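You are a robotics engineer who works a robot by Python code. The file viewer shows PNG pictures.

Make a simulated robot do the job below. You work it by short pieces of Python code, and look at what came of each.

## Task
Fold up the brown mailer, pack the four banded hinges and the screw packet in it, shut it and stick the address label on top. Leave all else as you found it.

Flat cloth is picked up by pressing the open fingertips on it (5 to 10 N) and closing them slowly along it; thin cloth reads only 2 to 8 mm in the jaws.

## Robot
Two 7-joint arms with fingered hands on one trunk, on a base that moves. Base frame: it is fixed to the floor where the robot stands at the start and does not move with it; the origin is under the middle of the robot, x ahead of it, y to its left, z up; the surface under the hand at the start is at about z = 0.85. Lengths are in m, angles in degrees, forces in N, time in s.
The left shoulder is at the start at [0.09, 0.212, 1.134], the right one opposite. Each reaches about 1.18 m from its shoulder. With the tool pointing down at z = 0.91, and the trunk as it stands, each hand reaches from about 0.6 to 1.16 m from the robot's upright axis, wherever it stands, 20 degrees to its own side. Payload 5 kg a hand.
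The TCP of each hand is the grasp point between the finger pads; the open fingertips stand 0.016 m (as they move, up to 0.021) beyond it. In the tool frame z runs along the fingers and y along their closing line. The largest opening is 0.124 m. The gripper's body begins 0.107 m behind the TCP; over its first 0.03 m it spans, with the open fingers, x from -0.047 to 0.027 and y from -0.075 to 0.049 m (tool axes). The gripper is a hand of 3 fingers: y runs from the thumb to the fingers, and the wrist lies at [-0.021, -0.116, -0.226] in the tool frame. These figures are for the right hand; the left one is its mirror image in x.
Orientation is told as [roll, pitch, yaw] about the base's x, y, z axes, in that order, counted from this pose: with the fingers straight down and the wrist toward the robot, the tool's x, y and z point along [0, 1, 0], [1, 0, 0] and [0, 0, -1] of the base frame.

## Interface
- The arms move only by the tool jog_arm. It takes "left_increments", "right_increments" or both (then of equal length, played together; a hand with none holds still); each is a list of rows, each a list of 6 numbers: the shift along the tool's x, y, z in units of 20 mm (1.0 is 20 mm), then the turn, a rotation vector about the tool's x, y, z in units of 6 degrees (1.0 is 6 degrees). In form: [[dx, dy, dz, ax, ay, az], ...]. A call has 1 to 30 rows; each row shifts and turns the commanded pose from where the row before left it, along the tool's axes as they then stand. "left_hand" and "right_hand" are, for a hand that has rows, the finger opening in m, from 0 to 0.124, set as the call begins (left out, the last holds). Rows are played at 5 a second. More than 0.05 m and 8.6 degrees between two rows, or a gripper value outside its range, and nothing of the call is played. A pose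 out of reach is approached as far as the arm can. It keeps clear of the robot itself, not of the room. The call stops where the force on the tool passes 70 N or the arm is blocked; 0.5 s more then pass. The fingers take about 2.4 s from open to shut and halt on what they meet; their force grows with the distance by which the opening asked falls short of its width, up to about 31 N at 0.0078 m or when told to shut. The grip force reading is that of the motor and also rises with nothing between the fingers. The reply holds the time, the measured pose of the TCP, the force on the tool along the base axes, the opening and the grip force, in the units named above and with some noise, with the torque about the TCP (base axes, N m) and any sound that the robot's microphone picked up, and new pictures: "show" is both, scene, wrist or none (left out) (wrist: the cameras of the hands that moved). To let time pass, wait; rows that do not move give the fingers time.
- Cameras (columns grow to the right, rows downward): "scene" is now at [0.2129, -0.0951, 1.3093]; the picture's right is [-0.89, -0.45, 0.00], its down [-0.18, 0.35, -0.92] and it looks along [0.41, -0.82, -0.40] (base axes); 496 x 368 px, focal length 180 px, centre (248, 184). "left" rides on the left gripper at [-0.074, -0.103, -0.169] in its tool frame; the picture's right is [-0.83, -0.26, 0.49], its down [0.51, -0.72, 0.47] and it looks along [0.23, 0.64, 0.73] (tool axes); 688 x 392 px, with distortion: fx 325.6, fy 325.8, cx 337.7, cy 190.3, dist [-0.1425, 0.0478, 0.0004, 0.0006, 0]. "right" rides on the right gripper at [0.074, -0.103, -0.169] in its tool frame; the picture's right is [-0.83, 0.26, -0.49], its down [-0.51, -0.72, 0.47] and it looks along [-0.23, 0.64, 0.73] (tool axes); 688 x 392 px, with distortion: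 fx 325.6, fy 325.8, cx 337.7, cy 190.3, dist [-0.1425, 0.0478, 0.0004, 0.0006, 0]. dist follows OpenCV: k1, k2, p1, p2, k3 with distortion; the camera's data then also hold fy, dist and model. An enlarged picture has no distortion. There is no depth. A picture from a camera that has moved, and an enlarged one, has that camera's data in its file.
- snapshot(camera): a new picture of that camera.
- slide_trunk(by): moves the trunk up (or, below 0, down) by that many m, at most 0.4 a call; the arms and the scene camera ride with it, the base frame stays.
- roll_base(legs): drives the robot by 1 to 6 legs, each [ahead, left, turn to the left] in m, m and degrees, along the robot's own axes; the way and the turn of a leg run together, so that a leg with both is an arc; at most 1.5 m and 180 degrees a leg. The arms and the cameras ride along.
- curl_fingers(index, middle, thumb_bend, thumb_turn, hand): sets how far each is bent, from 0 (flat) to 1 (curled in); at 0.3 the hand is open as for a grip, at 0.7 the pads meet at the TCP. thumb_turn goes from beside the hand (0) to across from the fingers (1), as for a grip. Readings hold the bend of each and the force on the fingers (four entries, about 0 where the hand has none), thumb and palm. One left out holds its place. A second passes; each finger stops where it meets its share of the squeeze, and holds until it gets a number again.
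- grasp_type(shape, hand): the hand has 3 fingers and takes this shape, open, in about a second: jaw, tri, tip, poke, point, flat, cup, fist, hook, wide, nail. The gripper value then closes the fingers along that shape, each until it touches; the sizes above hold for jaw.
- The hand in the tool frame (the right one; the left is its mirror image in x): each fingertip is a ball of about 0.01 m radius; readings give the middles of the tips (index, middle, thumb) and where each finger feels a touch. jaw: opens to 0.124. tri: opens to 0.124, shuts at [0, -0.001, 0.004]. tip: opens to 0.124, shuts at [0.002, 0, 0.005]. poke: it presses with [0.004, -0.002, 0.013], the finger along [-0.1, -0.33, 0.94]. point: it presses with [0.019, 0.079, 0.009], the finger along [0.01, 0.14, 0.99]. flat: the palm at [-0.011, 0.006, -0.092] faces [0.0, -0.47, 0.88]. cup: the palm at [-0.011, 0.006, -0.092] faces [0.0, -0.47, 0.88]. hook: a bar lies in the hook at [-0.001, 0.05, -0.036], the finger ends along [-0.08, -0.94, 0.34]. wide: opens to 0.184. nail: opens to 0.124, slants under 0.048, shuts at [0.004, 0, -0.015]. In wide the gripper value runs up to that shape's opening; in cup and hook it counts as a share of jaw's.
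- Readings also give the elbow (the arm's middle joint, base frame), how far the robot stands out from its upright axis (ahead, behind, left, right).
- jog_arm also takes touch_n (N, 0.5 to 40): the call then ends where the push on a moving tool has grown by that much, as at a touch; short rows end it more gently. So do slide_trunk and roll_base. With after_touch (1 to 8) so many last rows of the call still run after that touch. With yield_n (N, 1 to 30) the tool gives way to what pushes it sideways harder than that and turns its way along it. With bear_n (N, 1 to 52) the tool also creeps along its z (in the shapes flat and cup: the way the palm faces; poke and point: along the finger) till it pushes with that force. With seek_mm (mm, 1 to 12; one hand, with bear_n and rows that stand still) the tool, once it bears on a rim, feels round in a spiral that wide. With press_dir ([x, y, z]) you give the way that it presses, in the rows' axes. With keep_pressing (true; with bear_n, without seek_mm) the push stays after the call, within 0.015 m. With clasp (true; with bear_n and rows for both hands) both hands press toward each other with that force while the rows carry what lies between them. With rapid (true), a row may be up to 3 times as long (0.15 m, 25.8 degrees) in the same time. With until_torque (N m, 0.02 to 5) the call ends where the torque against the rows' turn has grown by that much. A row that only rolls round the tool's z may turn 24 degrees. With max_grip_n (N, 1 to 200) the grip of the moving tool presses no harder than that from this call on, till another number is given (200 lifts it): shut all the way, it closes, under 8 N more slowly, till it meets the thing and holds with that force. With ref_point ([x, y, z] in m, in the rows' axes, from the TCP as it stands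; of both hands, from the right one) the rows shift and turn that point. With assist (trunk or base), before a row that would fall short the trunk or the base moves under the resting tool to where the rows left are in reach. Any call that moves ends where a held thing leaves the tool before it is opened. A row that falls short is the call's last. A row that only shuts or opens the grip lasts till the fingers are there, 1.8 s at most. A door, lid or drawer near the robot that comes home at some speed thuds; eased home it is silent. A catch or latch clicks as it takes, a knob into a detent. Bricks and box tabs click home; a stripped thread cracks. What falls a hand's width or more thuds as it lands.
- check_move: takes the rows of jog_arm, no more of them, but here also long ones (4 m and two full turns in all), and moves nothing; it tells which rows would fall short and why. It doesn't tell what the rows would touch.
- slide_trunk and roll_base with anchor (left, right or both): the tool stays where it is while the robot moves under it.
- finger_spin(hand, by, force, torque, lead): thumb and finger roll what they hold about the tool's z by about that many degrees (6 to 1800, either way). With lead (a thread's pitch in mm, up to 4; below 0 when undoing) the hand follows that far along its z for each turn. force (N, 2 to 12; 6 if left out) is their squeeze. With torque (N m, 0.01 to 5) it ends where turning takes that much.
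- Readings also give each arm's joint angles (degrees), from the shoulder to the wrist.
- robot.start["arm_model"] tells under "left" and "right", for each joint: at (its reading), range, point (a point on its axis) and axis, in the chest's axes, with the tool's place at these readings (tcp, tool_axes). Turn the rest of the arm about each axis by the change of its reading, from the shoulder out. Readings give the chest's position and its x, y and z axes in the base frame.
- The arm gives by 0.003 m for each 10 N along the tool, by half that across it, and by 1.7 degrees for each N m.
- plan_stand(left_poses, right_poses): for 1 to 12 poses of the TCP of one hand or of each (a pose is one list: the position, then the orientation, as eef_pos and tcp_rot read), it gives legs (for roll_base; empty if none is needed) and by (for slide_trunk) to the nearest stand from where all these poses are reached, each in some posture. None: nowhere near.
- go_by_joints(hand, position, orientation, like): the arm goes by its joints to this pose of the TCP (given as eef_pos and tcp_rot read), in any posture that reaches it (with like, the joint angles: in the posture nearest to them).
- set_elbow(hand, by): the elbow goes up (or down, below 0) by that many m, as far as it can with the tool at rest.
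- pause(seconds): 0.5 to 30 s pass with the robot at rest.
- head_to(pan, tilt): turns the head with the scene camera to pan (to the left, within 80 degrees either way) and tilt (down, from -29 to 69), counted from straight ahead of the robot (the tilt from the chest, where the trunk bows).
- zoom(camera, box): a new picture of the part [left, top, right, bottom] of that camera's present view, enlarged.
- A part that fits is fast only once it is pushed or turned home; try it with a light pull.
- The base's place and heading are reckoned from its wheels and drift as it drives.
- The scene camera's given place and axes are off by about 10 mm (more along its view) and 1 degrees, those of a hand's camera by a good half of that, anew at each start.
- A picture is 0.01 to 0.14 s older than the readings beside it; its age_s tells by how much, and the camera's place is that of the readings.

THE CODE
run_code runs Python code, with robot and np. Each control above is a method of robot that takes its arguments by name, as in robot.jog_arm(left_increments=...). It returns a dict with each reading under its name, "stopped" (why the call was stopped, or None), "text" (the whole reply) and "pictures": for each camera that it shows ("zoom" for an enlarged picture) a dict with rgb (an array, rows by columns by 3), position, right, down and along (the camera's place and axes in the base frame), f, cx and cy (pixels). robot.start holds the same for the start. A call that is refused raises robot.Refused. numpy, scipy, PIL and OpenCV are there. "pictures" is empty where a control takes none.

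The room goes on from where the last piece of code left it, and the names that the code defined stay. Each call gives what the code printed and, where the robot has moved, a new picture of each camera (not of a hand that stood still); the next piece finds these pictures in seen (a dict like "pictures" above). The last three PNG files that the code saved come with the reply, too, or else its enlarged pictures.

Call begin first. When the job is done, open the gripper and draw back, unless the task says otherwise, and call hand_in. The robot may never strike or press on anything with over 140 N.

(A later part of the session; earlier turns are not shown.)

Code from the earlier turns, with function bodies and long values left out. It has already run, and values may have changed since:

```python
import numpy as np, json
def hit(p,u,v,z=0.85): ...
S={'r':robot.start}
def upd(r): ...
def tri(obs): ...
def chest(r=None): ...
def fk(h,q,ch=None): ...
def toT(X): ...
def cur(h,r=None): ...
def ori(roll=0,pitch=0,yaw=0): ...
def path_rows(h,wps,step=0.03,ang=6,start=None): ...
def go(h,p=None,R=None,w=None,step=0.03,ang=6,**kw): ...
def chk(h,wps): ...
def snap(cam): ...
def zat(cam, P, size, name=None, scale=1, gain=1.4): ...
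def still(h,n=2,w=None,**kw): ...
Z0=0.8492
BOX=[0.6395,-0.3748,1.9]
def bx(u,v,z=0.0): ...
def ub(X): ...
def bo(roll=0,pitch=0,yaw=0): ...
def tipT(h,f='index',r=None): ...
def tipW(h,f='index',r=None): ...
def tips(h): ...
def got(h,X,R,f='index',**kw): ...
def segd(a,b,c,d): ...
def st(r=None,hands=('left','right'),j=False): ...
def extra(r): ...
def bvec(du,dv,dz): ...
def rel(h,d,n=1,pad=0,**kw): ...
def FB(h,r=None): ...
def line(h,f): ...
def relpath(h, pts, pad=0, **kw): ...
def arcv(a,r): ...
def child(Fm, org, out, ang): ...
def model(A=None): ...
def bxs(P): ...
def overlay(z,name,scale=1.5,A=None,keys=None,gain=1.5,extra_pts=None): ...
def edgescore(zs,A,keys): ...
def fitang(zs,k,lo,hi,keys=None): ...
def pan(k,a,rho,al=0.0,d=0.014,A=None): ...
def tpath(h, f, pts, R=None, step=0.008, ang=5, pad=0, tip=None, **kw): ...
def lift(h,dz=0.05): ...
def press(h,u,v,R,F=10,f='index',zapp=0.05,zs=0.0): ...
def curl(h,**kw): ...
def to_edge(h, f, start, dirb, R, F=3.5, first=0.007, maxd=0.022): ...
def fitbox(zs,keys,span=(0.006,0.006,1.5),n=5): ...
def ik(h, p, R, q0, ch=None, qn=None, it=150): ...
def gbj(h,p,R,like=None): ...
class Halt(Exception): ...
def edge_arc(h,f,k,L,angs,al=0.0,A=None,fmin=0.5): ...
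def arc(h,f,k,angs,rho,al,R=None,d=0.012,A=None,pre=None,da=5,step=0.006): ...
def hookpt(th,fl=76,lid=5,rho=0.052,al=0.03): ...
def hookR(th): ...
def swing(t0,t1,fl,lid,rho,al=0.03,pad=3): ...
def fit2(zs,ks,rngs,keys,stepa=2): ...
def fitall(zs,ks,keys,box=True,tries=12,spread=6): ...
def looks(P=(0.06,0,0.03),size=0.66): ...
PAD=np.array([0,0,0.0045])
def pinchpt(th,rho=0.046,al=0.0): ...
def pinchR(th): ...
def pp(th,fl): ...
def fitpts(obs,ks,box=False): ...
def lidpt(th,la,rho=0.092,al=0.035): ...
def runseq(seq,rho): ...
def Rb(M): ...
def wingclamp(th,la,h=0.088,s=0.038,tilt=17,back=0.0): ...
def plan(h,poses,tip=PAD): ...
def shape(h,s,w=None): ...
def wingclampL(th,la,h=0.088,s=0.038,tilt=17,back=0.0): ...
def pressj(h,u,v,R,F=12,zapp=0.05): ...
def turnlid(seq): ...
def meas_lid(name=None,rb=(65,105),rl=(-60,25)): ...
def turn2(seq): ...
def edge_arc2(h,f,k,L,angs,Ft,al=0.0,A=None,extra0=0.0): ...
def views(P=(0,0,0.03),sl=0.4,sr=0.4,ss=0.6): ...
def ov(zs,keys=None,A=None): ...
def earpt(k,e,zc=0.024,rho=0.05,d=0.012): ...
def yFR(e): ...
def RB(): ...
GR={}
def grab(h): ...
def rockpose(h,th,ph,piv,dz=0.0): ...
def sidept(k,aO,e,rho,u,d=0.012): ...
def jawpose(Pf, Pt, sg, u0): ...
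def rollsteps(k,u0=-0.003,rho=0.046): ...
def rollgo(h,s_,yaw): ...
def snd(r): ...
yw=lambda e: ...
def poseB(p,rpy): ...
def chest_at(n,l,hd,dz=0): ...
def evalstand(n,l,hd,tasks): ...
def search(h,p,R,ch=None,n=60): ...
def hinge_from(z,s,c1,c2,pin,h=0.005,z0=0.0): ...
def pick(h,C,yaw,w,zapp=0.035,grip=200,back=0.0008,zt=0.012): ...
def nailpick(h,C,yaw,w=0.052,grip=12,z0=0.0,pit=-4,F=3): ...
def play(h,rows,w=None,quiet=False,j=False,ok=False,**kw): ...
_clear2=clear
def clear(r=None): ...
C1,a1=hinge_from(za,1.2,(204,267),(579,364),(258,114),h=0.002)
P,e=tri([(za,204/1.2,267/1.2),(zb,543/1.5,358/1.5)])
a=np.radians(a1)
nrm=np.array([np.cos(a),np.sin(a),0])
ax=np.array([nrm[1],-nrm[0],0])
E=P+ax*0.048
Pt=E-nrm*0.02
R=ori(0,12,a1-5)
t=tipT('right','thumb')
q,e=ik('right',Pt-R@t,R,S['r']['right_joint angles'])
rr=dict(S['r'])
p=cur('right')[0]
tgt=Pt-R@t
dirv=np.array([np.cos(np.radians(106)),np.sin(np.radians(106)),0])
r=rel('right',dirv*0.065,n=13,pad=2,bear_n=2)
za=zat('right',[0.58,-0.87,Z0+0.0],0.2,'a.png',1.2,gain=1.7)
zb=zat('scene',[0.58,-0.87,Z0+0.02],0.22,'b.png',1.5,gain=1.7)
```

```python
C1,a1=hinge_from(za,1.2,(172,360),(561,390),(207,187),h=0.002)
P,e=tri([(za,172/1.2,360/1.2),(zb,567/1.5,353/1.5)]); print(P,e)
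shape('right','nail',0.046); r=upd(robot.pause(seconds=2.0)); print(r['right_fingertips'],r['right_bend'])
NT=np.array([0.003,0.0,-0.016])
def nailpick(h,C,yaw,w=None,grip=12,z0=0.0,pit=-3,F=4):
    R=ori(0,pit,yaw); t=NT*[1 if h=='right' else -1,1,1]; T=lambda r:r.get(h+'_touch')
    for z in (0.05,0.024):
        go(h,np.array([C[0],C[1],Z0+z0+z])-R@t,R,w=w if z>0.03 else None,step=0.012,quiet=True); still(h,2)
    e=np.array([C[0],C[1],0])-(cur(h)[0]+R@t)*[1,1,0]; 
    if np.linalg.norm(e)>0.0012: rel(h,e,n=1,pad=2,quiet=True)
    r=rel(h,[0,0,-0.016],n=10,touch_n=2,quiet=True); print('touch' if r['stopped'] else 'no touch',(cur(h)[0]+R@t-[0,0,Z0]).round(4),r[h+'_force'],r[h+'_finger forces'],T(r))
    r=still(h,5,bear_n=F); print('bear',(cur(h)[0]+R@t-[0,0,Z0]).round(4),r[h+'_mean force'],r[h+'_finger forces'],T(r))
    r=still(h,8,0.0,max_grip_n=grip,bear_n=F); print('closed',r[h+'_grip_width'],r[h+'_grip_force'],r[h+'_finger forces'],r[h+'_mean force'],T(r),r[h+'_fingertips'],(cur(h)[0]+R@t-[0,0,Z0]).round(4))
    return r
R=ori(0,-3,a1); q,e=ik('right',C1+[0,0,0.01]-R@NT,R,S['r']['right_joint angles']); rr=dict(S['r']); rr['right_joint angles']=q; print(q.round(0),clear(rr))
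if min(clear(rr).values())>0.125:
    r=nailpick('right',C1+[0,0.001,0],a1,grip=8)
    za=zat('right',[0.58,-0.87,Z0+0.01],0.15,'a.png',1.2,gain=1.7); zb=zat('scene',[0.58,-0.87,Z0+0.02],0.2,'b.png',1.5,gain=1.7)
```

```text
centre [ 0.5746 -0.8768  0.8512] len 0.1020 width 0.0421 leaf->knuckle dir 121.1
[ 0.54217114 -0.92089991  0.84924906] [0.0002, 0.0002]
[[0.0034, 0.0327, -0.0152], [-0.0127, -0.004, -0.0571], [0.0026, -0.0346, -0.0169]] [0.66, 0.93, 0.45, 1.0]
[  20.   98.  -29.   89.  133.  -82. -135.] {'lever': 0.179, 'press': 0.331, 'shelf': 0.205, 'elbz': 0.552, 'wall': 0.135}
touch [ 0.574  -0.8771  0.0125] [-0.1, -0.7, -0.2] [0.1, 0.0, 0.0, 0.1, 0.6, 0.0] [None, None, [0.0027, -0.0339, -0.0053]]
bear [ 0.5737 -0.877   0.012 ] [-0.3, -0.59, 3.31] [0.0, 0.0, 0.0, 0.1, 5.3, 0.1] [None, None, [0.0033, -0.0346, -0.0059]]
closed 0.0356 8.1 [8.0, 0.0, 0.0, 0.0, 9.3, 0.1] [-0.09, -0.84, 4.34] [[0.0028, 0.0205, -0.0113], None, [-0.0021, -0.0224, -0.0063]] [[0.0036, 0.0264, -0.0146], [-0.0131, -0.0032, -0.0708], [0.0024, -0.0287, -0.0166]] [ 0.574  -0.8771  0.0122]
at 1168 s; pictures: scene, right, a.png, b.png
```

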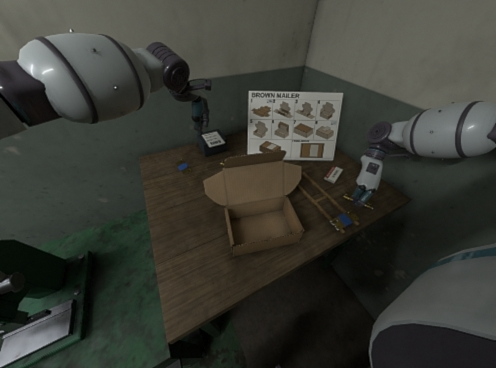

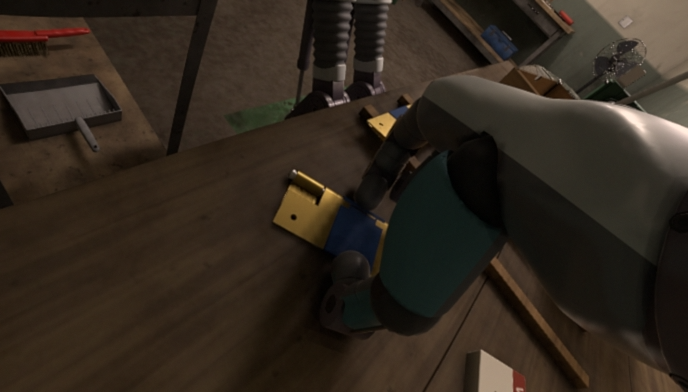

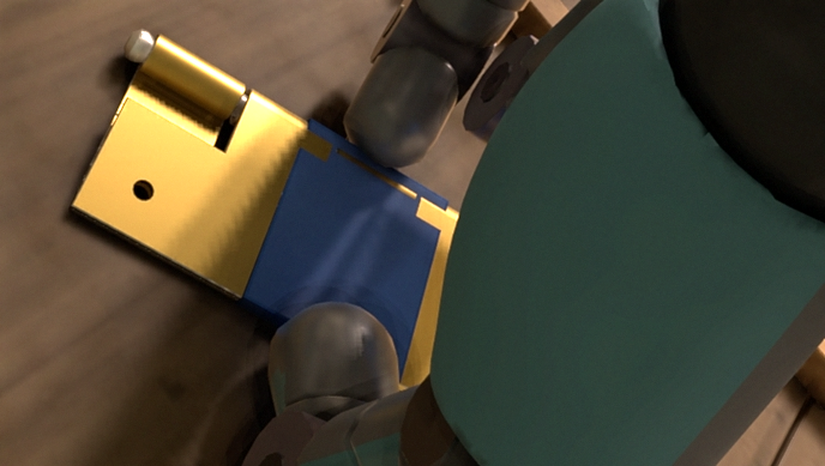

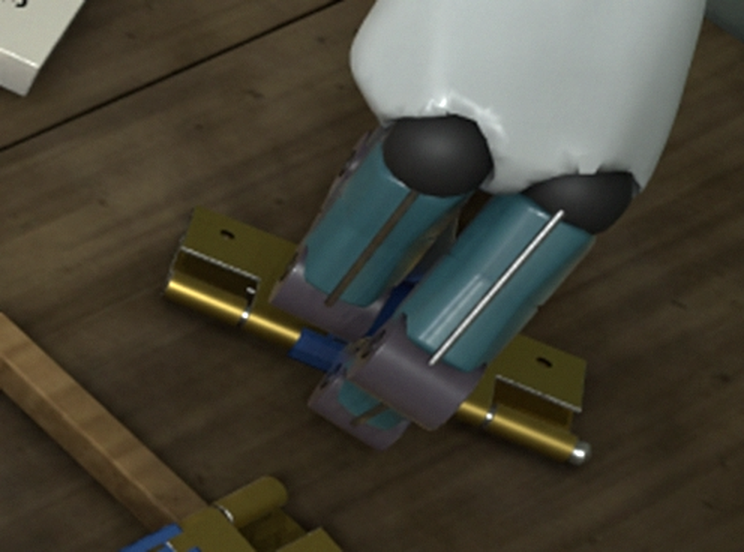

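```python
r=still('right',4,0.0,max_grip_n=14,bear_n=3); print(r['right_grip_width'],r['right_finger forces'],r.get('right_touch'))
r=rel('right',[0,0,0.016],n=5,pad=4,ok=True); print(r['right_grip_width'],r['right_finger forces'],r.get('right_touch'),r.get('right_mean force'))
za=zat('right',[0.58,-0.87,Z0+0.02],0.15,'a.png',1.2,gain=1.7); zb=zat('scene',[0.58,-0.87,Z0+0.02],0.2,'b.png',1.5,gain=1.7)
```

```text
0.0343 [12.7, 0.1, 0.0, 0.0, 13.0, 0.0] [[0.0024, 0.0209, -0.0086], None, [-0.0024, -0.0217, -0.0059]]
t=1171.1
  r p=[0.5758, -0.8744, 0.8607] rpy=[0.3, -3.3, 121.3] F=[0.5, -0.5, -1.0] w=0.0334 gf=13.9
0.0334 [11.9, 0.0, 0.0, 0.0, 12.1, 0.0] [[0.0021, 0.0198, -0.008], None, [-0.0022, -0.0226, -0.0053]] [-0.42, 0.16, -0.75]
at 1171 s; pictures: scene, right, a.png, b.png
```

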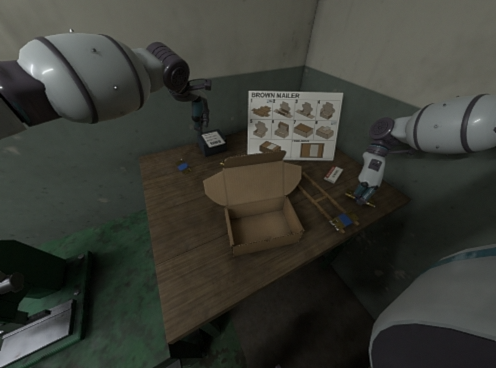

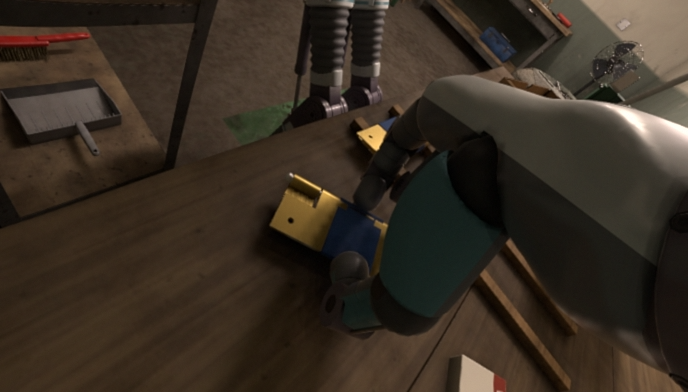

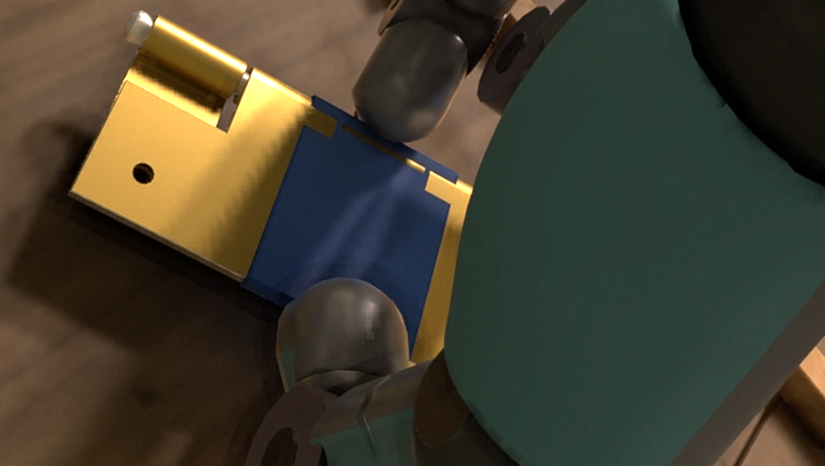

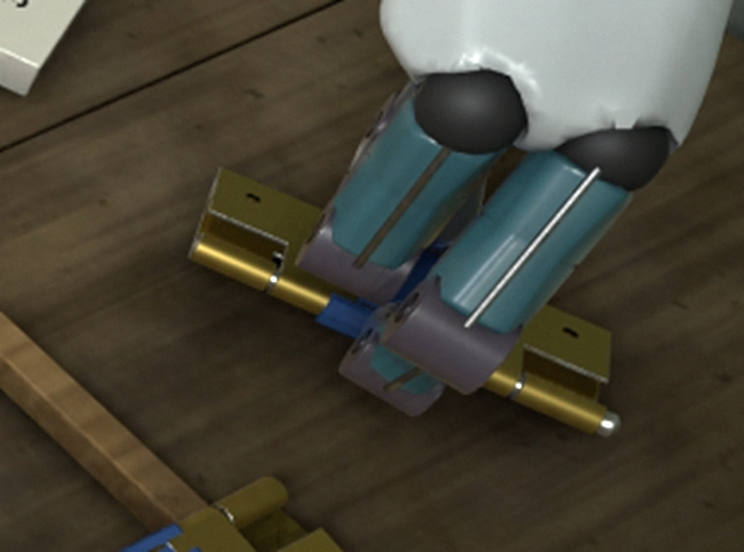

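```python
Rp=bo(0,-3,90)
def nT(h): return NT*[1 if h=='right' else -1,1,1]
def W(p,R,h='right'): return (np.array(p,float)-R@nT(h),R)
wps=[W([0.585,-0.865,Z0+0.05],ori(0,-3,118)),W([0.595,-0.76,Z0+0.07],ori(0,-3,100)),W([0.60,-0.66,Z0+0.115],ori(0,-3,88)),W(bx(0.006,-0.06,0.115),Rp),W(bx(0.006,0.018,0.115),Rp)]
chk('right',wps+[W(bx(0.006,0.018,0.016),Rp)])
for wp in wps:
    r=play('right',path_rows('right',[wp],0.008,2.0),quiet=True); print((cur('right')[0]-[0,0,Z0]).round(3),r['right_grip_width'],r['right_finger forces'],clear())
still('right',2); st(hands=['right'],j=True)
zs=[zat('scene',bx(0,0,0.05),0.35),zat('right',bx(0,0,0.05),0.35)]; ov(zs)
```

```text
every row is in reach
[ 0.587 -0.861  0.035] 0.0334 [12.1, 0.0, 0.1, 0.0, 12.2, 0.0] {'lever': 0.18, 'press': 0.331, 'shelf': 0.204, 'elbz': 0.483, 'wall': 0.141}
[ 0.6   -0.76   0.053] 0.0331 [11.2, 0.0, 0.0, 0.1, 10.8, 0.1] {'lever': 0.18, 'press': 0.331, 'shelf': 0.202, 'elbz': 0.524, 'wall': 0.192}
[ 0.604 -0.659  0.099] 0.0331 [11.7, 0.2, 0.0, 0.0, 11.6, 0.0] {'lever': 0.18, 'press': 0.331, 'shelf': 0.196, 'elbz': 0.547, 'wall': 0.204}
[ 0.609 -0.521  0.098] 0.033 [11.6, 0.0, 0.1, 0.0, 11.6, 0.0] {'lever': 0.182, 'press': 0.333, 'shelf': 0.214, 'elbz': 0.55, 'wall': 0.212}
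[ 0.623 -0.447  0.1  ] 0.0333 [11.6, 0.1, 0.1, 0.0, 11.6, 0.0] {'lever': 0.182, 'press': 0.333, 'shelf': 0.233, 'elbz': 0.561, 'wall': 0.252}
t=1186.1
  r p=[0.623, -0.4466, 0.9488] rpy=[0.3, -3.3, 78.4] F=[-0.1, -0.4, -1.6] w=0.0330 gf=14.1 el=[0.41, -0.86, 1.43] j=[-9.0, 118.0, 8.0, 134.0, 128.0, -19.0, -54.0] ff=[11.6, 0.1, 0.1, 0.1, 11.7, 0.0]
  clear {'lever': 0.182, 'press': 0.333, 'shelf': 0.233, 'elbz': 0.561, 'wall': 0.252}
at 1186 s; pictures: scene, right, a.png, b.png
```

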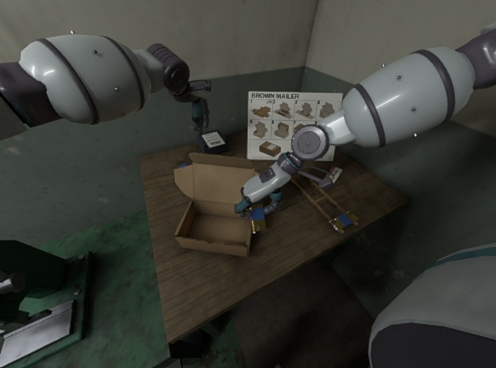

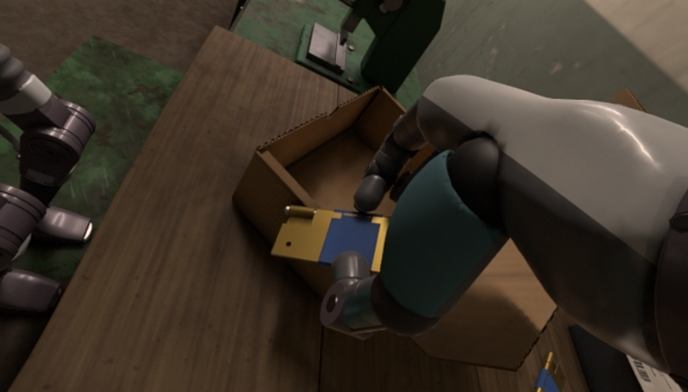

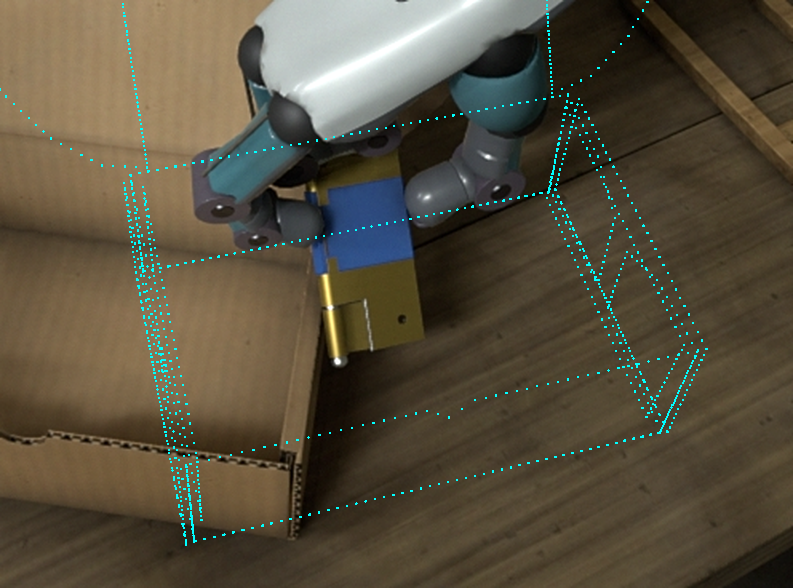

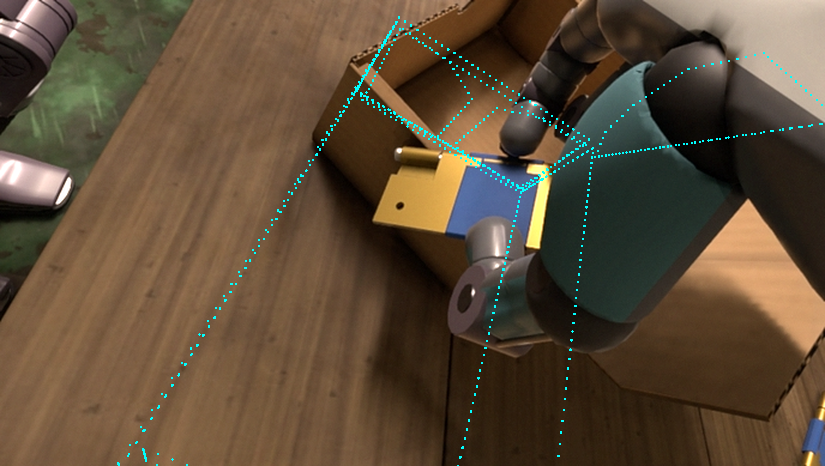

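```python
p,R=cur('right')
for nm,a,b in [('leaf near',(424,339),(373,221)),('pin head',(338,360),(400,155)),('hole',(402,319),(399,206)),('band near leaf',(412,259),(446,233))]:
    P,e=tri([(zs[0],a[0]/1.6,a[1]/1.6),(zs[1],b[0]/1.2,b[1]/1.2)]); print(nm,(P-[0,0,Z0]).round(4),'tool',(R.T@(P-p)).round(4),e)
s=snap('scene'); z=zat('scene',[0.62,-0.33,Z0+0.05],0.45,'a.png',1.6)
```

```text
leaf near [ 0.5815 -0.457   0.0631] tool [ 0.0383 -0.0206  0.0356] [0.0001, 0.0001]
pin head [ 0.5874 -0.4196  0.0641] tool [0.0401 0.0171 0.0368] [0.0002, 0.0002]
hole [ 0.5896 -0.4503  0.0711] tool [ 0.0318 -0.012   0.028 ] [0.0003, 0.0003]
band near leaf [ 0.6072 -0.4631  0.0844] tool [ 0.0121 -0.0202  0.0141] [0.0004, 0.0004]
at 1186 s; pictures: a.png
```

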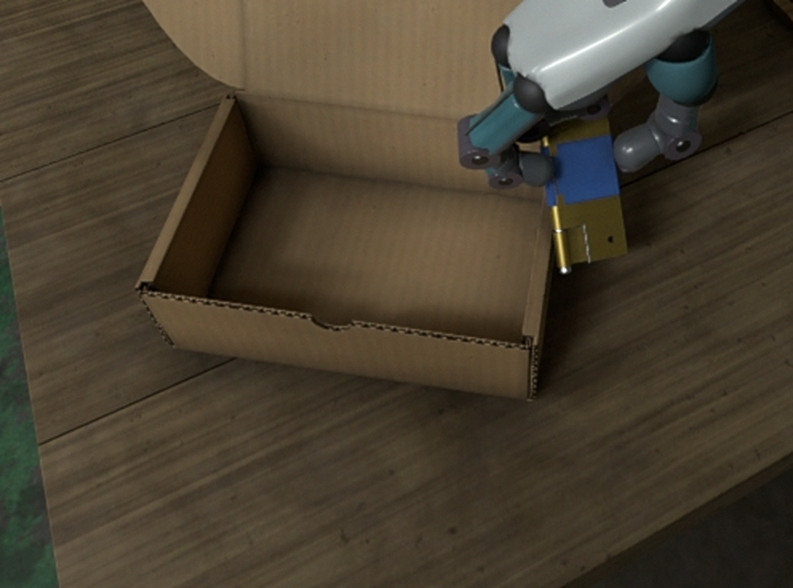

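```python
r=rel('right',[0,-0.004,0.0],n=1,quiet=True)
r=rel('right',[0,0,0.045],n=8,pad=2)
A=hit(z,173/1.6,347/1.6,Z0); B=hit(z,530/1.6,400/1.6,Z0); print(A,B)
vv=(A-B)/np.linalg.norm(A-B); uu=np.array([vv[1],-vv[0],0]); c=(A+B)/2+uu*0.069
BOX[:]=[c[0],c[1],np.degrees(np.arctan2(uu[1],uu[0]))]; print(BOX)
zs=[zat('scene',bx(0.03,0,0.05),0.4),zat('right',bx(0.03,0,0.05),0.4)]
fitbox(zs,['F','B','L','R','Ls','Rs','lid'],(0.008,0.008,3),7); ov(zs)
```

```text
t=1188.8
  r p=[0.6227, -0.4498, 0.9943] rpy=[0.0, -3.0, 78.5] F=[0.8, -0.5, -1.0] w=0.0331 gf=14.5
[ 0.66990431 -0.20229077  0.8492    ] [ 0.55195113 -0.38234918  0.8492    ]
[np.float64(0.668645908260148), np.float64(-0.33013016800315764), np.float64(-33.228118796512994)]
BOX [0.6652, -0.3298, -33.53]
at 1189 s; pictures: scene, right, a.png, b.png
```

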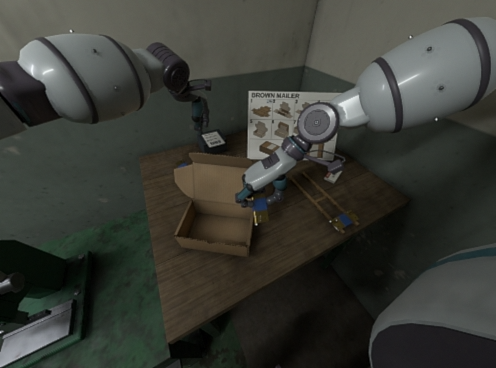

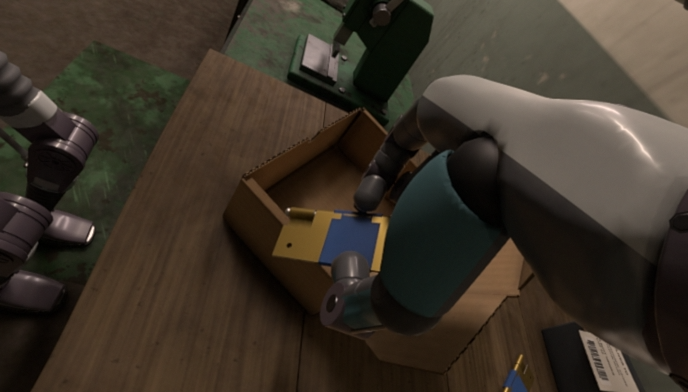

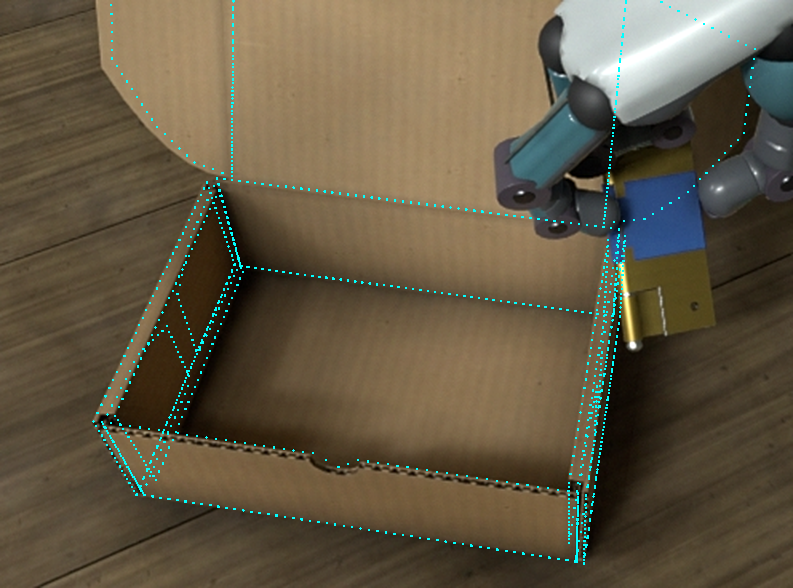

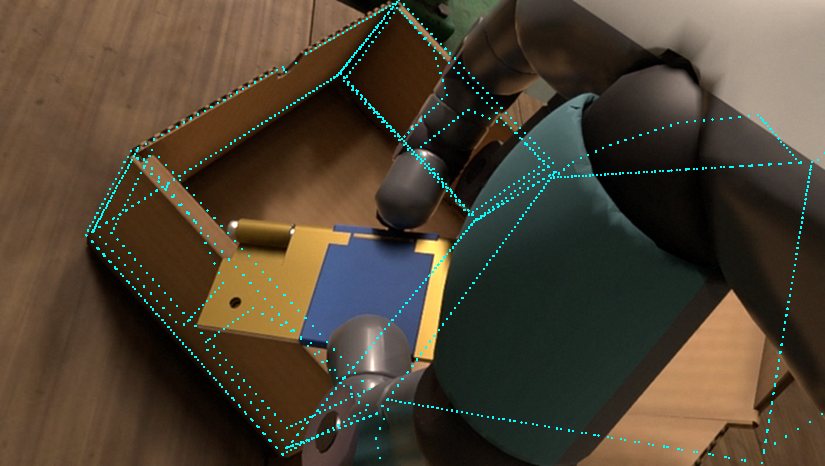

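```python
Rp=bo(0,-3,90)
wps=[W(bx(0.008,-0.06,0.158),bo(0,-3,98)),W(bx(0.011,0.015,0.155),Rp),W(bx(0.011,0.015,0.09),Rp),W(bx(0.011,0.015,0.06),Rp)]
c=chk('right',wps+[W(bx(0.011,0.015,0.016),Rp)])
for wp in wps:
    r=play('right',path_rows('right',[wp],0.008,2.0),quiet=True); print((cur('right')[0]-[0,0,Z0]).round(3),r['right_grip_width'],r['right_finger forces'],r['right_joint angles'],clear())
still('right',2)
zs=[zat('scene',bx(0,0,0.04),0.3),zat('right',bx(0,0,0.03),0.3)]; ov(zs)
```

```text
every row is in reach
[ 0.642 -0.384  0.142] 0.0331 [11.6, 0.1, 0.1, 0.0, 11.5, 0.0] [-5.5, 139.3, 6.6, 138.8, 134.4, 1.6, -34.7] {'lever': 0.182, 'press': 0.332, 'shelf': 0.243, 'elbz': 0.558, 'wall': 0.366}
   > right hand out of reach, approached as far as the arm can: row 10 (row 10: joint 2, 5 at its end (1 is at the shoulder); short by 0.009 m and 1.0 degrees)
t=1193.4
  r p=[0.6821, -0.3323, 0.986] rpy=[0.3, -4.0, 57.5] F=[0.4, 1.0, -0.4] w=0.0331 gf=13.8 el=[0.51, -0.69, 1.56] j=[-12.0, 147.0, 14.0, 136.0, 162.0, 10.0, -50.0] ff=[11.8, 0.0, 0.0, 0.0, 11.4, 0.0]
{'lever': 0.181, 'press': 0.333, 'shelf': 0.245, 'elbz': 0.558, 'wall': 0.423}
Traceback (most recent call last):
  File "code157", line 5, in <module>
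    r=play('right',path_rows('right',[wp],0.008,2.0),quiet=True); print((cur('right')[0]-[0,0,Z0]).round(3),r['right_grip_width'],r['right_finger forces'],r['right_joint angles'],clear())
  File "code148", line 15, in play
    if not ok: raise Halt(r['stopped'] or 'reach/clearance/lean')
               ^^^^^^^^^^^^^^^^^^^^^^^^^^^^^^^^^^^^^^^^^^^^^^^^^^
Halt: reach/clearance/lean
at 1193 s; pictures: scene, right
```

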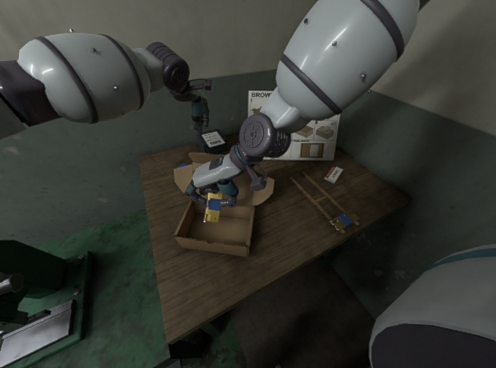

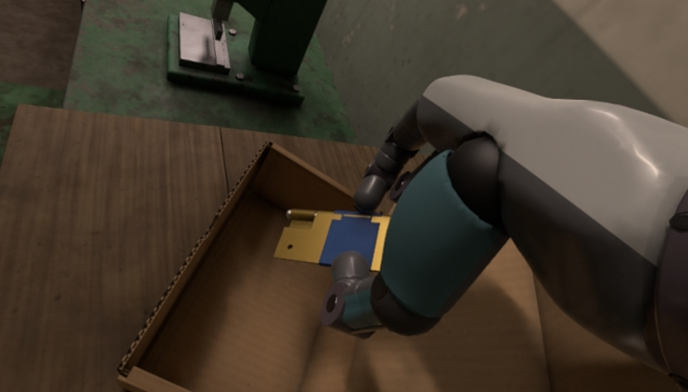

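```python
for by in (-0.1,-0.12,-0.1):
    r=upd(robot.set_elbow(hand='right',by=by)); extra(r); print(r['stopped']); st(hands=['right'],j=True)
    if min(clear().values())<0.15: break
```

```text
> right hand out of reach, approached as far as the arm can: row 1
None
t=1193.9
  r p=[0.6814, -0.3327, 0.9863] rpy=[0.2, -4.0, 57.6] F=[-0.2, -0.1, -0.2] w=0.0331 gf=14.3 el=[0.51, -0.69, 1.56] j=[-12.0, 147.0, 14.0, 136.0, 162.0, 10.0, -50.0] ff=[11.6, 0.0, 0.0, 0.0, 11.5, 0.1]
  clear {'lever': 0.181, 'press': 0.332, 'shelf': 0.245, 'elbz': 0.558, 'wall': 0.424}
   > right hand out of reach, approached as far as the arm can: row 1
None
t=1194.4
  r p=[0.6813, -0.3328, 0.9863] rpy=[0.2, -4.0, 57.6] F=[0.3, -0.6, -0.7] w=0.0331 gf=14.2 el=[0.51, -0.69, 1.56] j=[-12.0, 147.0, 14.0, 136.0, 162.0, 10.0, -50.0] ff=[11.6, 0.0, 0.0, 0.0, 11.4, 0.1]
  clear {'lever': 0.181, 'press': 0.332, 'shelf': 0.245, 'elbz': 0.558, 'wall': 0.423}
   > right hand out of reach, approached as far as the arm can: row 1
None
t=1195.0
  r p=[0.6814, -0.3326, 0.9859] rpy=[0.3, -3.5, 57.6] F=[-0.3, 0.1, -1.0] w=0.0331 gf=13.9 el=[0.51, -0.68, 1.56] j=[-12.0, 147.0, 14.0, 136.0, 162.0, 10.0, -50.0] ff=[11.7, 0.1, 0.0, 0.1, 11.6, 0.0]
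  clear {'lever': 0.179, 'press': 0.331, 'shelf': 0.246, 'elbz': 0.558, 'wall': 0.428}
at 1195 s; pictures: scene
```

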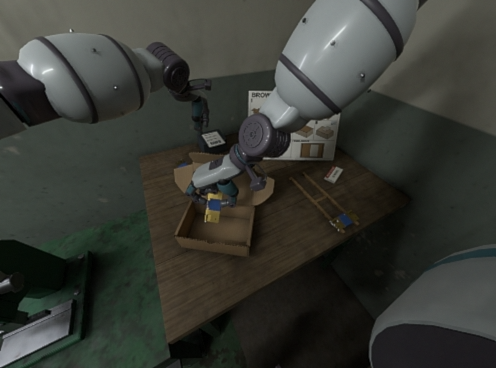

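```python
print(ub(cur('right')[0]))
r=rel('right',bvec(-0.003,-0.012,-0.03),n=5,pad=2,ok=True,j=True); print(ub(cur('right')[0]))
for by in (-0.1,-0.12,-0.1):
    r=upd(robot.set_elbow(hand='right',by=by)); extra(r); print(r['stopped']); st(hands=['right'],j=True)
    if min(clear().values())<0.15 or 'out of reach' in r['text']: break
print(ub(cur('right')[0]))
```

```text
[0.0150254  0.00657025 0.1367    ]
t=1196.4
  r p=[0.6712, -0.3418, 0.9575] rpy=[0.3, -3.5, 57.6] F=[-0.5, -0.4, -1.3] w=0.0331 gf=14.1 el=[0.53, -0.69, 1.54] j=[-15.0, 146.0, 12.0, 137.0, 158.0, 13.0, -49.0] ff=[11.6, 0.0, 0.0, 0.0, 11.5, 0.0]
  clear {'lever': 0.18, 'press': 0.331, 'shelf': 0.246, 'elbz': 0.553, 'wall': 0.422}
[ 0.01157775 -0.00667413  0.1083    ]
   > right hand out of reach, approached as far as the arm can: row 1
None
t=1197.2
  r p=[0.671, -0.3422, 0.9574] rpy=[0.3, -3.5, 57.6] F=[0.6, 0.1, -0.5] w=0.0331 gf=14.4 el=[0.53, -0.7, 1.54] j=[-15.0, 145.0, 13.0, 136.0, 163.0, 12.0, -54.0] ff=[11.7, 0.0, 0.1, 0.0, 11.5, 0.1]
  clear {'lever': 0.181, 'press': 0.331, 'shelf': 0.244, 'elbz': 0.555, 'wall': 0.415}
[ 0.0117211  -0.00715314  0.1082    ]
at 1197 s; pictures: scene, right
```

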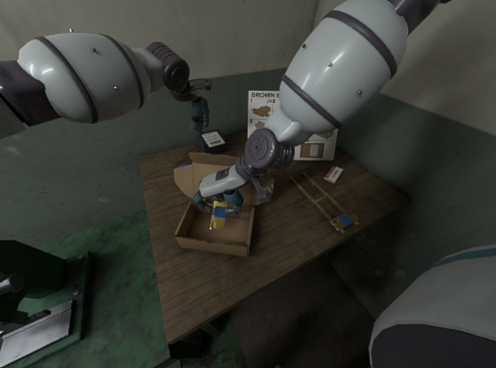

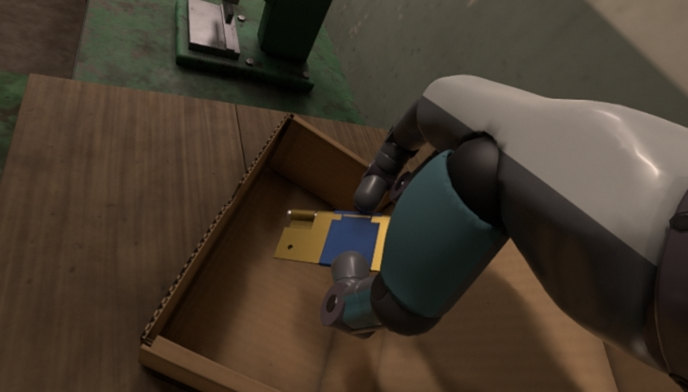

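```python
Rp=bo(0,-3,91)
for v in (0.0,0.012):
    q=np.array(S['r']['right_joint angles'],float); print('v',v)
    for z in (0.11,0.08,0.05,0.016):
        q,e=ik('right',*W(bx(0.011,v,z),Rp),q); print('  ',z,q.round(0),'%.4f'%e,toT(fk('right',q)[2])[3].round(2))
c=chk('right',[W(bx(0.011,0.004,0.09),Rp),W(bx(0.011,0.008,0.05),Rp),W(bx(0.011,0.008,0.014),Rp)])
```

```text
v 0.0
   0.11 [-18. 147.  14. 135. 163.  14. -54.] 0.0000 [ 0.54 -0.69  1.53]
   0.08 [-22. 147.  14. 134. 162.  17. -55.] 0.0000 [ 0.56 -0.69  1.5 ]
   0.05 [-27. 146.  15. 133. 161.  19. -56.] 0.0000 [ 0.58 -0.69  1.48]
   0.016 [-32. 146.  16. 131. 159.  21. -57.] 0.0000 [ 0.6  -0.69  1.45]
v 0.012
   0.11 [-18. 147.  15. 135. 164.  14. -54.] 0.0055 [ 0.55 -0.69  1.53]
   0.08 [-23. 147.  16. 133. 164.  16. -56.] 0.0028 [ 0.57 -0.68  1.5 ]
   0.05 [-28. 147.  17. 132. 164.  19. -58.] 0.0002 [ 0.59 -0.68  1.47]
   0.016 [-33. 147.  18. 130. 162.  21. -59.] 0.0000 [ 0.6  -0.68  1.44]
every row is in reach
at 1197 s; pictures: scene
```

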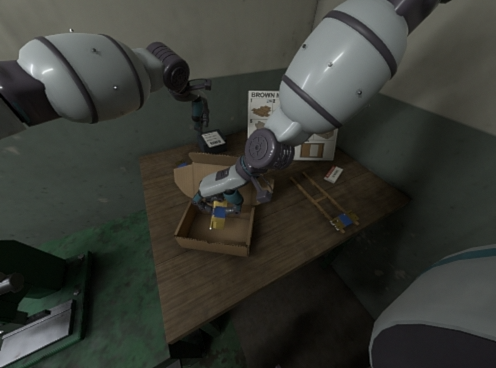

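```python
Rp=bo(0,-3,93)
for p_ in [(0.004,-0.002,0.09),(0.0,0.003,0.058),(0.005,0.004,0.04),(0.009,0.005,0.026)]:
    r=play('right',path_rows('right',[W(bx(*p_),Rp)],0.006,2.0)+[[0]*6],quiet=True); print(ub(cur('right')[0]+Rp@NT).round(4),r['right_grip_width'],r['right_finger forces'],FB('right').round(1))
r=rel('right',[0,0,-0.014],n=8,touch_n=2.5,quiet=True,ok=True); print(r['stopped'],ub(cur('right')[0]+Rp@NT).round(4),r['right_finger forces'],FB('right').round(1))
zs=[zat('scene',bx(0,0,0.04),0.3),zat('right',bx(0,0,0.03),0.3)]; ov(zs)
```

```text
[ 0.0065 -0.0003  0.0884] 0.0331 [11.7, 0.0, 0.1, 0.1, 11.4, 0.1] [ 0.9  0.1 -0.3]
[-0.001   0.003   0.0608] 0.0331 [11.7, 0.0, 0.0, 0.0, 11.4, 0.0] [-0.   0.3 -1.8]
   > stopped in row 5 (right hand): the held thing left the tool; the commanded pose is now the measured one
t=1202.3 STOP: stopped in row 5 (right hand): the held thing left the tool; the commanded pose is now the measured one
  r p=[0.6737, -0.3294, 0.8727] rpy=[0.2, -2.8, 59.6] F=[1.0, 0.6, 0.5] w=0.0127 gf=0.0 el=[0.59, -0.69, 1.46] j=[-29.0, 146.0, 17.0, 132.0, 161.0, 18.0, -58.0] ff=[0.1, 0.0, 0.0, 0.0, 0.0, 0.0]
{'lever': 0.181, 'press': 0.332, 'shelf': 0.245, 'elbz': 0.555, 'wall': 0.428}
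Traceback (most recent call last):
  File "code161", line 3, in <module>
    r=play('right',path_rows('right',[W(bx(*p_),Rp)],0.006,2.0)+[[0]*6],quiet=True); print(ub(cur('right')[0]+Rp@NT).round(4),r['right_grip_width'],r['right_finger forces'],FB('right').round(1))
  File "code148", line 15, in play
    if not ok: raise Halt(r['stopped'] or 'reach/clearance/lean')
               ^^^^^^^^^^^^^^^^^^^^^^^^^^^^^^^^^^^^^^^^^^^^^^^^^^
Halt: stopped in row 5 (right hand): the held thing left the tool; the commanded pose is now the measured one
at 1203 s; pictures: scene, right
```

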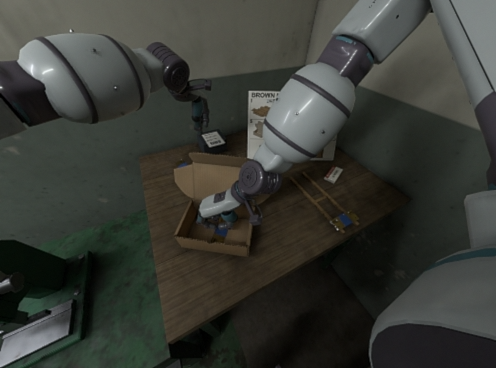

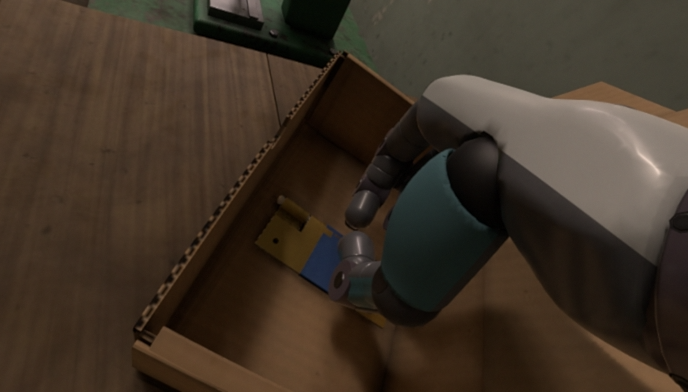

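```python
for wp in [W(bx(0.005,-0.002,0.07),bo(0,-3,95)),W(bx(0.005,-0.01,0.115),bo(0,-3,98)),W(bx(0.0,-0.06,0.135),bo(0,-3,104)),W([0.62,-0.46,Z0+0.14],ori(0,-3,80)),W([0.61,-0.56,Z0+0.14],ori(0,-3,85))]:
    r=play('right',path_rows('right',[wp],0.015,3.0),quiet=True); print(r['right_joint angles'],clear())
for by in (-0.1,-0.1):
    r=upd(robot.set_elbow(hand='right',by=by)); extra(r); st(hands=['right'],j=True)
    if min(clear().values())<0.17 or 'out of reach' in r['text']: break
zs=[zat('scene',bx(0,0,0.04),0.3),zat('right',bx(0,0,0.03),0.4)]; ov(zs)
```

```text
[-24.4, 145.2, 15.5, 133.5, 159.9, 14.5, -57.7] {'lever': 0.181, 'press': 0.332, 'shelf': 0.245, 'elbz': 0.557, 'wall': 0.418}
[-16.1, 144.5, 13.3, 135.3, 150.3, 8.3, -48.2] {'lever': 0.18, 'press': 0.331, 'shelf': 0.246, 'elbz': 0.555, 'wall': 0.41}
[-10.0, 135.9, 9.5, 137.3, 143.9, -1.4, -51.6] {'lever': 0.18, 'press': 0.33, 'shelf': 0.246, 'elbz': 0.555, 'wall': 0.349}
[-0.9, 118.4, 3.7, 133.7, 135.6, -23.5, -60.4] {'lever': 0.179, 'press': 0.33, 'shelf': 0.231, 'elbz': 0.555, 'wall': 0.253}
[22.1, 107.8, -18.1, 128.1, 136.3, -40.8, -74.4] {'lever': 0.181, 'press': 0.333, 'shelf': 0.206, 'elbz': 0.544, 'wall': 0.205}
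t=1212.0
  r p=[0.6116, -0.5589, 0.971] rpy=[-0.0, -3.2, 84.7] F=[-0.4, 0.1, 0.1] w=0.0000 gf=14.1 el=[0.27, -0.93, 1.3] j=[52.0, 96.0, -40.0, 128.0, 122.0, -52.0, -62.0] ff=[0.1, 0.0, 0.1, 0.0, 0.1, 0.0]
  clear {'lever': 0.182, 'press': 0.333, 'shelf': 0.196, 'elbz': 0.449, 'wall': 0.184}
t=1217.5
  r p=[0.6136, -0.5594, 0.9714] rpy=[-0.0, -3.2, 84.7] F=[-0.3, 0.5, -0.9] w=0.0000 gf=14.3 el=[0.26, -0.93, 1.21] j=[160.0, 97.0, -140.0, 128.0, 114.0, -62.0, -55.0] ff=[0.0, 0.1, 0.1, 0.1, 0.0, 0.1]
  clear {'lever': 0.18, 'press': 0.332, 'shelf': 0.193, 'elbz': 0.361, 'wall': 0.183}
at 1217 s; pictures: scene, right, a.png, b.png
```

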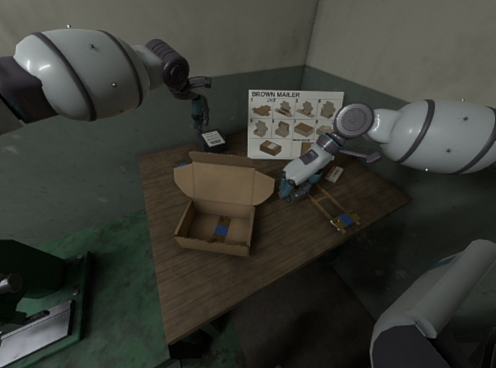

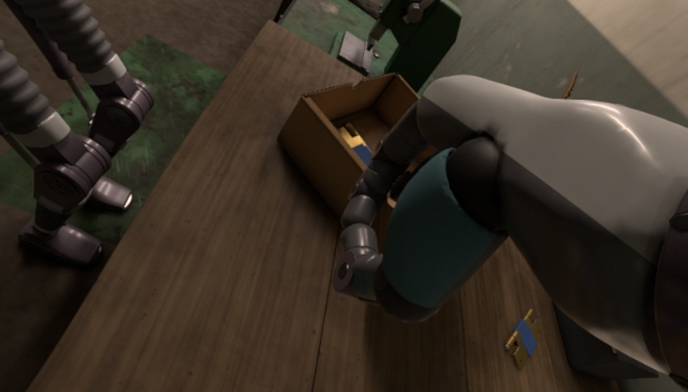

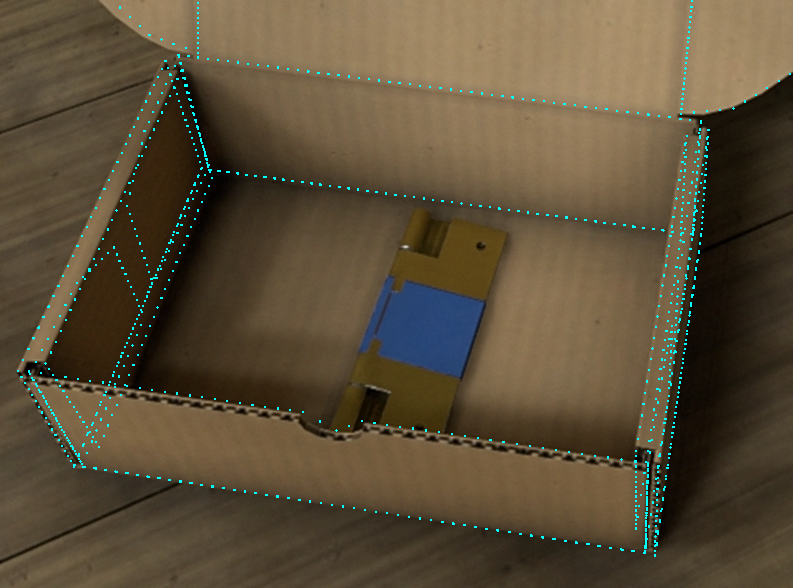

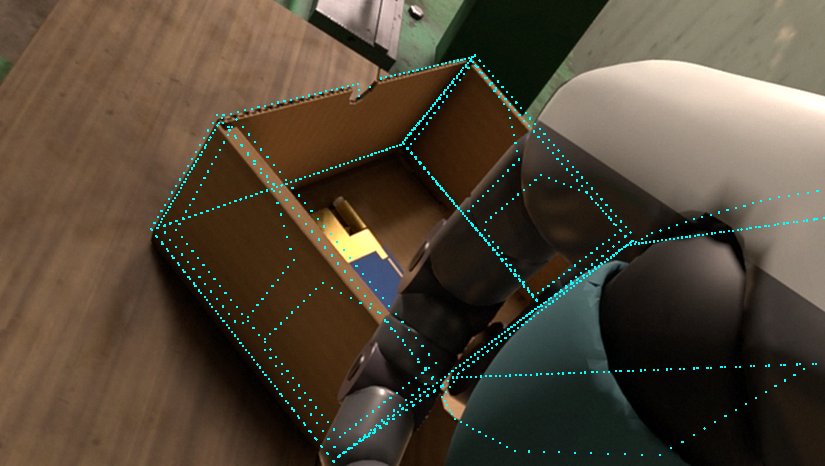

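```python
r=upd(robot.set_elbow(hand='right',by=0.08)); extra(r); st(hands=['right'],j=True)
shape('right','jaw',0.045); r=upd(robot.pause(seconds=1.0))
Rg=bo(0,0,90)
q=np.array(S['r']['right_joint angles'],float)
for z in (0.12,0.05):
    q,e=ik('right',bx(0.0,-0.105,z)-Rg@PAD,Rg,q); print(q.round(0),e)
c=chk('right',[(bx(0,-0.105,0.12)-Rg@PAD,Rg),(bx(0,-0.105,0.05)-Rg@PAD,Rg)])
```

```text
t=1222.6
  r p=[0.6108, -0.558, 0.9699] rpy=[0.2, -3.2, 84.7] F=[-1.4, 1.2, -2.6] w=0.0000 gf=14.1 el=[0.26, -0.93, 1.28] j=[67.0, 95.0, -54.0, 128.0, 120.0, -53.0, -61.0] ff=[0.0, 0.0, 0.0, 0.0, 0.1, 0.1]
  clear {'lever': 0.182, 'press': 0.333, 'shelf': 0.194, 'elbz': 0.431, 'wall': 0.182}
[ 68.  80. -52. 144.  72. -55.  11.] 0.0011359211323135876
[ 62.  78. -56. 141.  62. -49.  11.] 8.079192588398303e-05
every row is in reach
at 1230 s; pictures: scene, right
```

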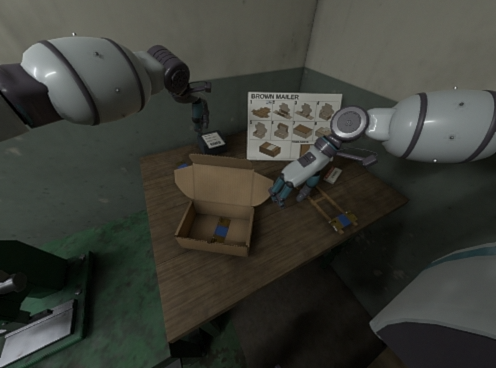

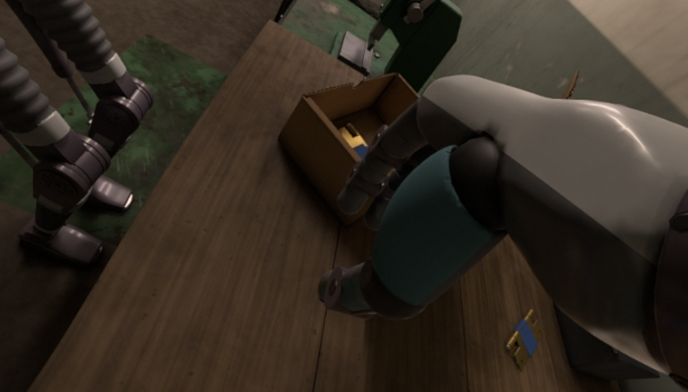

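```python
Rg=bo(0,7,94)
tpath('right','index',[[0.0,-0.16,0.115],[0.005,-0.106,0.11]],[bo(0,3,105),Rg],step=0.015,pad=1,tip=PAD); print(S['r']['right_joint angles'])
tpath('right','index',[[0.005,-0.106,0.052]],Rg,step=0.012,pad=1,tip=PAD); print(S['r']['right_joint angles'])
r=still('right',8,0.0,max_grip_n=20); tips('right'); print(FB('right').round(1),r['right_grip_width'],snd(r))
z=zat('scene',bx(0.03,0,0.05),0.4); fitbox([z],['F','B','L','R','Ls','Rs'],(0.006,0.006,5),7)
grab('right'); b0=np.array(BOX); b1=np.array([0.615,-0.455,-8.0]); wps=[]
for s_ in np.linspace(0,1,9)[1:]:
    BOX[:]=list(b0+(b1-b0)*s_); wps.append((bx(*(GR['right'][0]+[0,0,0.001])),RB()@GR['right'][1]))
r=play('right',path_rows('right',wps,0.008,2)+[[0]*6]*3,j=True); print(FB('right').round(1),snd(r))
r=rel('right',[0,0,-0.001],n=1,quiet=True)
r=still('right',8,0.045); print(snd(r))
r=rel('right',[0,0,0.07],n=4,quiet=True); go('right',np.array([0.60,-0.68,Z0+0.16]),ori(0,0,85),step=0.02,j=True); still('right',1)
zs=[zat('scene',bx(0.03,0,0.05),0.4),zat('right',bx(0.03,0,0.05),0.4)]
fitbox(zs,['F','B','L','R','Ls','Rs'],(0.01,0.01,5),7); ov(zs)
```

```text
r index [-6.8, -75.4, 108.5] F [-0.6, -0.9, 0.8] ff [0.1, 0.0, 0.0, 0.0, 0.1, 0.1] touch None 
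[71.3, 74.2, -51.2, 141.4, 76.7, -66.0, 6.7]
   r index [-5.2, -74.7, 48.4] F [-0.5, 0.4, 0.2] ff [0.0, 0.1, 0.0, 0.0, 0.0, 0.0] touch None 
[65.5, 73.3, -54.3, 139.9, 68.6, -61.7, 6.2]
   right tips(box mm): [[-7.8, -95.5, 52.0], [17.8, -94.4, 50.9], [2.7, -119.9, 55.5]] ff [10.7, 5.9, 0.0, 0.0, 16.3, 0.0] bend [0.7, 0.7, 0.67, 1.0]
[ 0.1  0.4 -0. ] 0.0067 []
BOX [0.6645, -0.3306, -33.46]
t=1243.3
  r p=[0.6034, -0.5595, 0.9071] rpy=[0.0, 7.0, 85.7] F=[-0.8, -0.4, -1.5] w=0.0066 gf=19.7 el=[0.29, -0.93, 1.24] j=[62.0, 90.0, -53.0, 130.0, 102.0, -56.0, -50.0] ff=[11.2, 6.5, 0.0, 0.0, 17.3, 0.0]
  clear {'lever': 0.181, 'press': 0.332, 'shelf': 0.204, 'elbz': 0.393, 'wall': 0.184}
[-0.2  0.1 -0.6] []
[]
t=1250.0
  r p=[0.6037, -0.6806, 1.0121] rpy=[0.0, -0.3, 84.9] F=[0.0, 0.0, 0.4] w=0.0464 gf=0.0 el=[0.21, -0.93, 1.34] j=[69.0, 106.0, -53.0, 120.0, 132.0, -63.0, -76.0] ff=[0.0, 0.0, 0.0, 0.0, 0.1, 0.1]
  clear {'lever': 0.179, 'press': 0.328, 'shelf': 0.164, 'elbz': 0.491, 'wall': 0.188}
BOX [0.6172, -0.458, -8.35]
at 1250 s; pictures: scene, right, a.png, b.png
```

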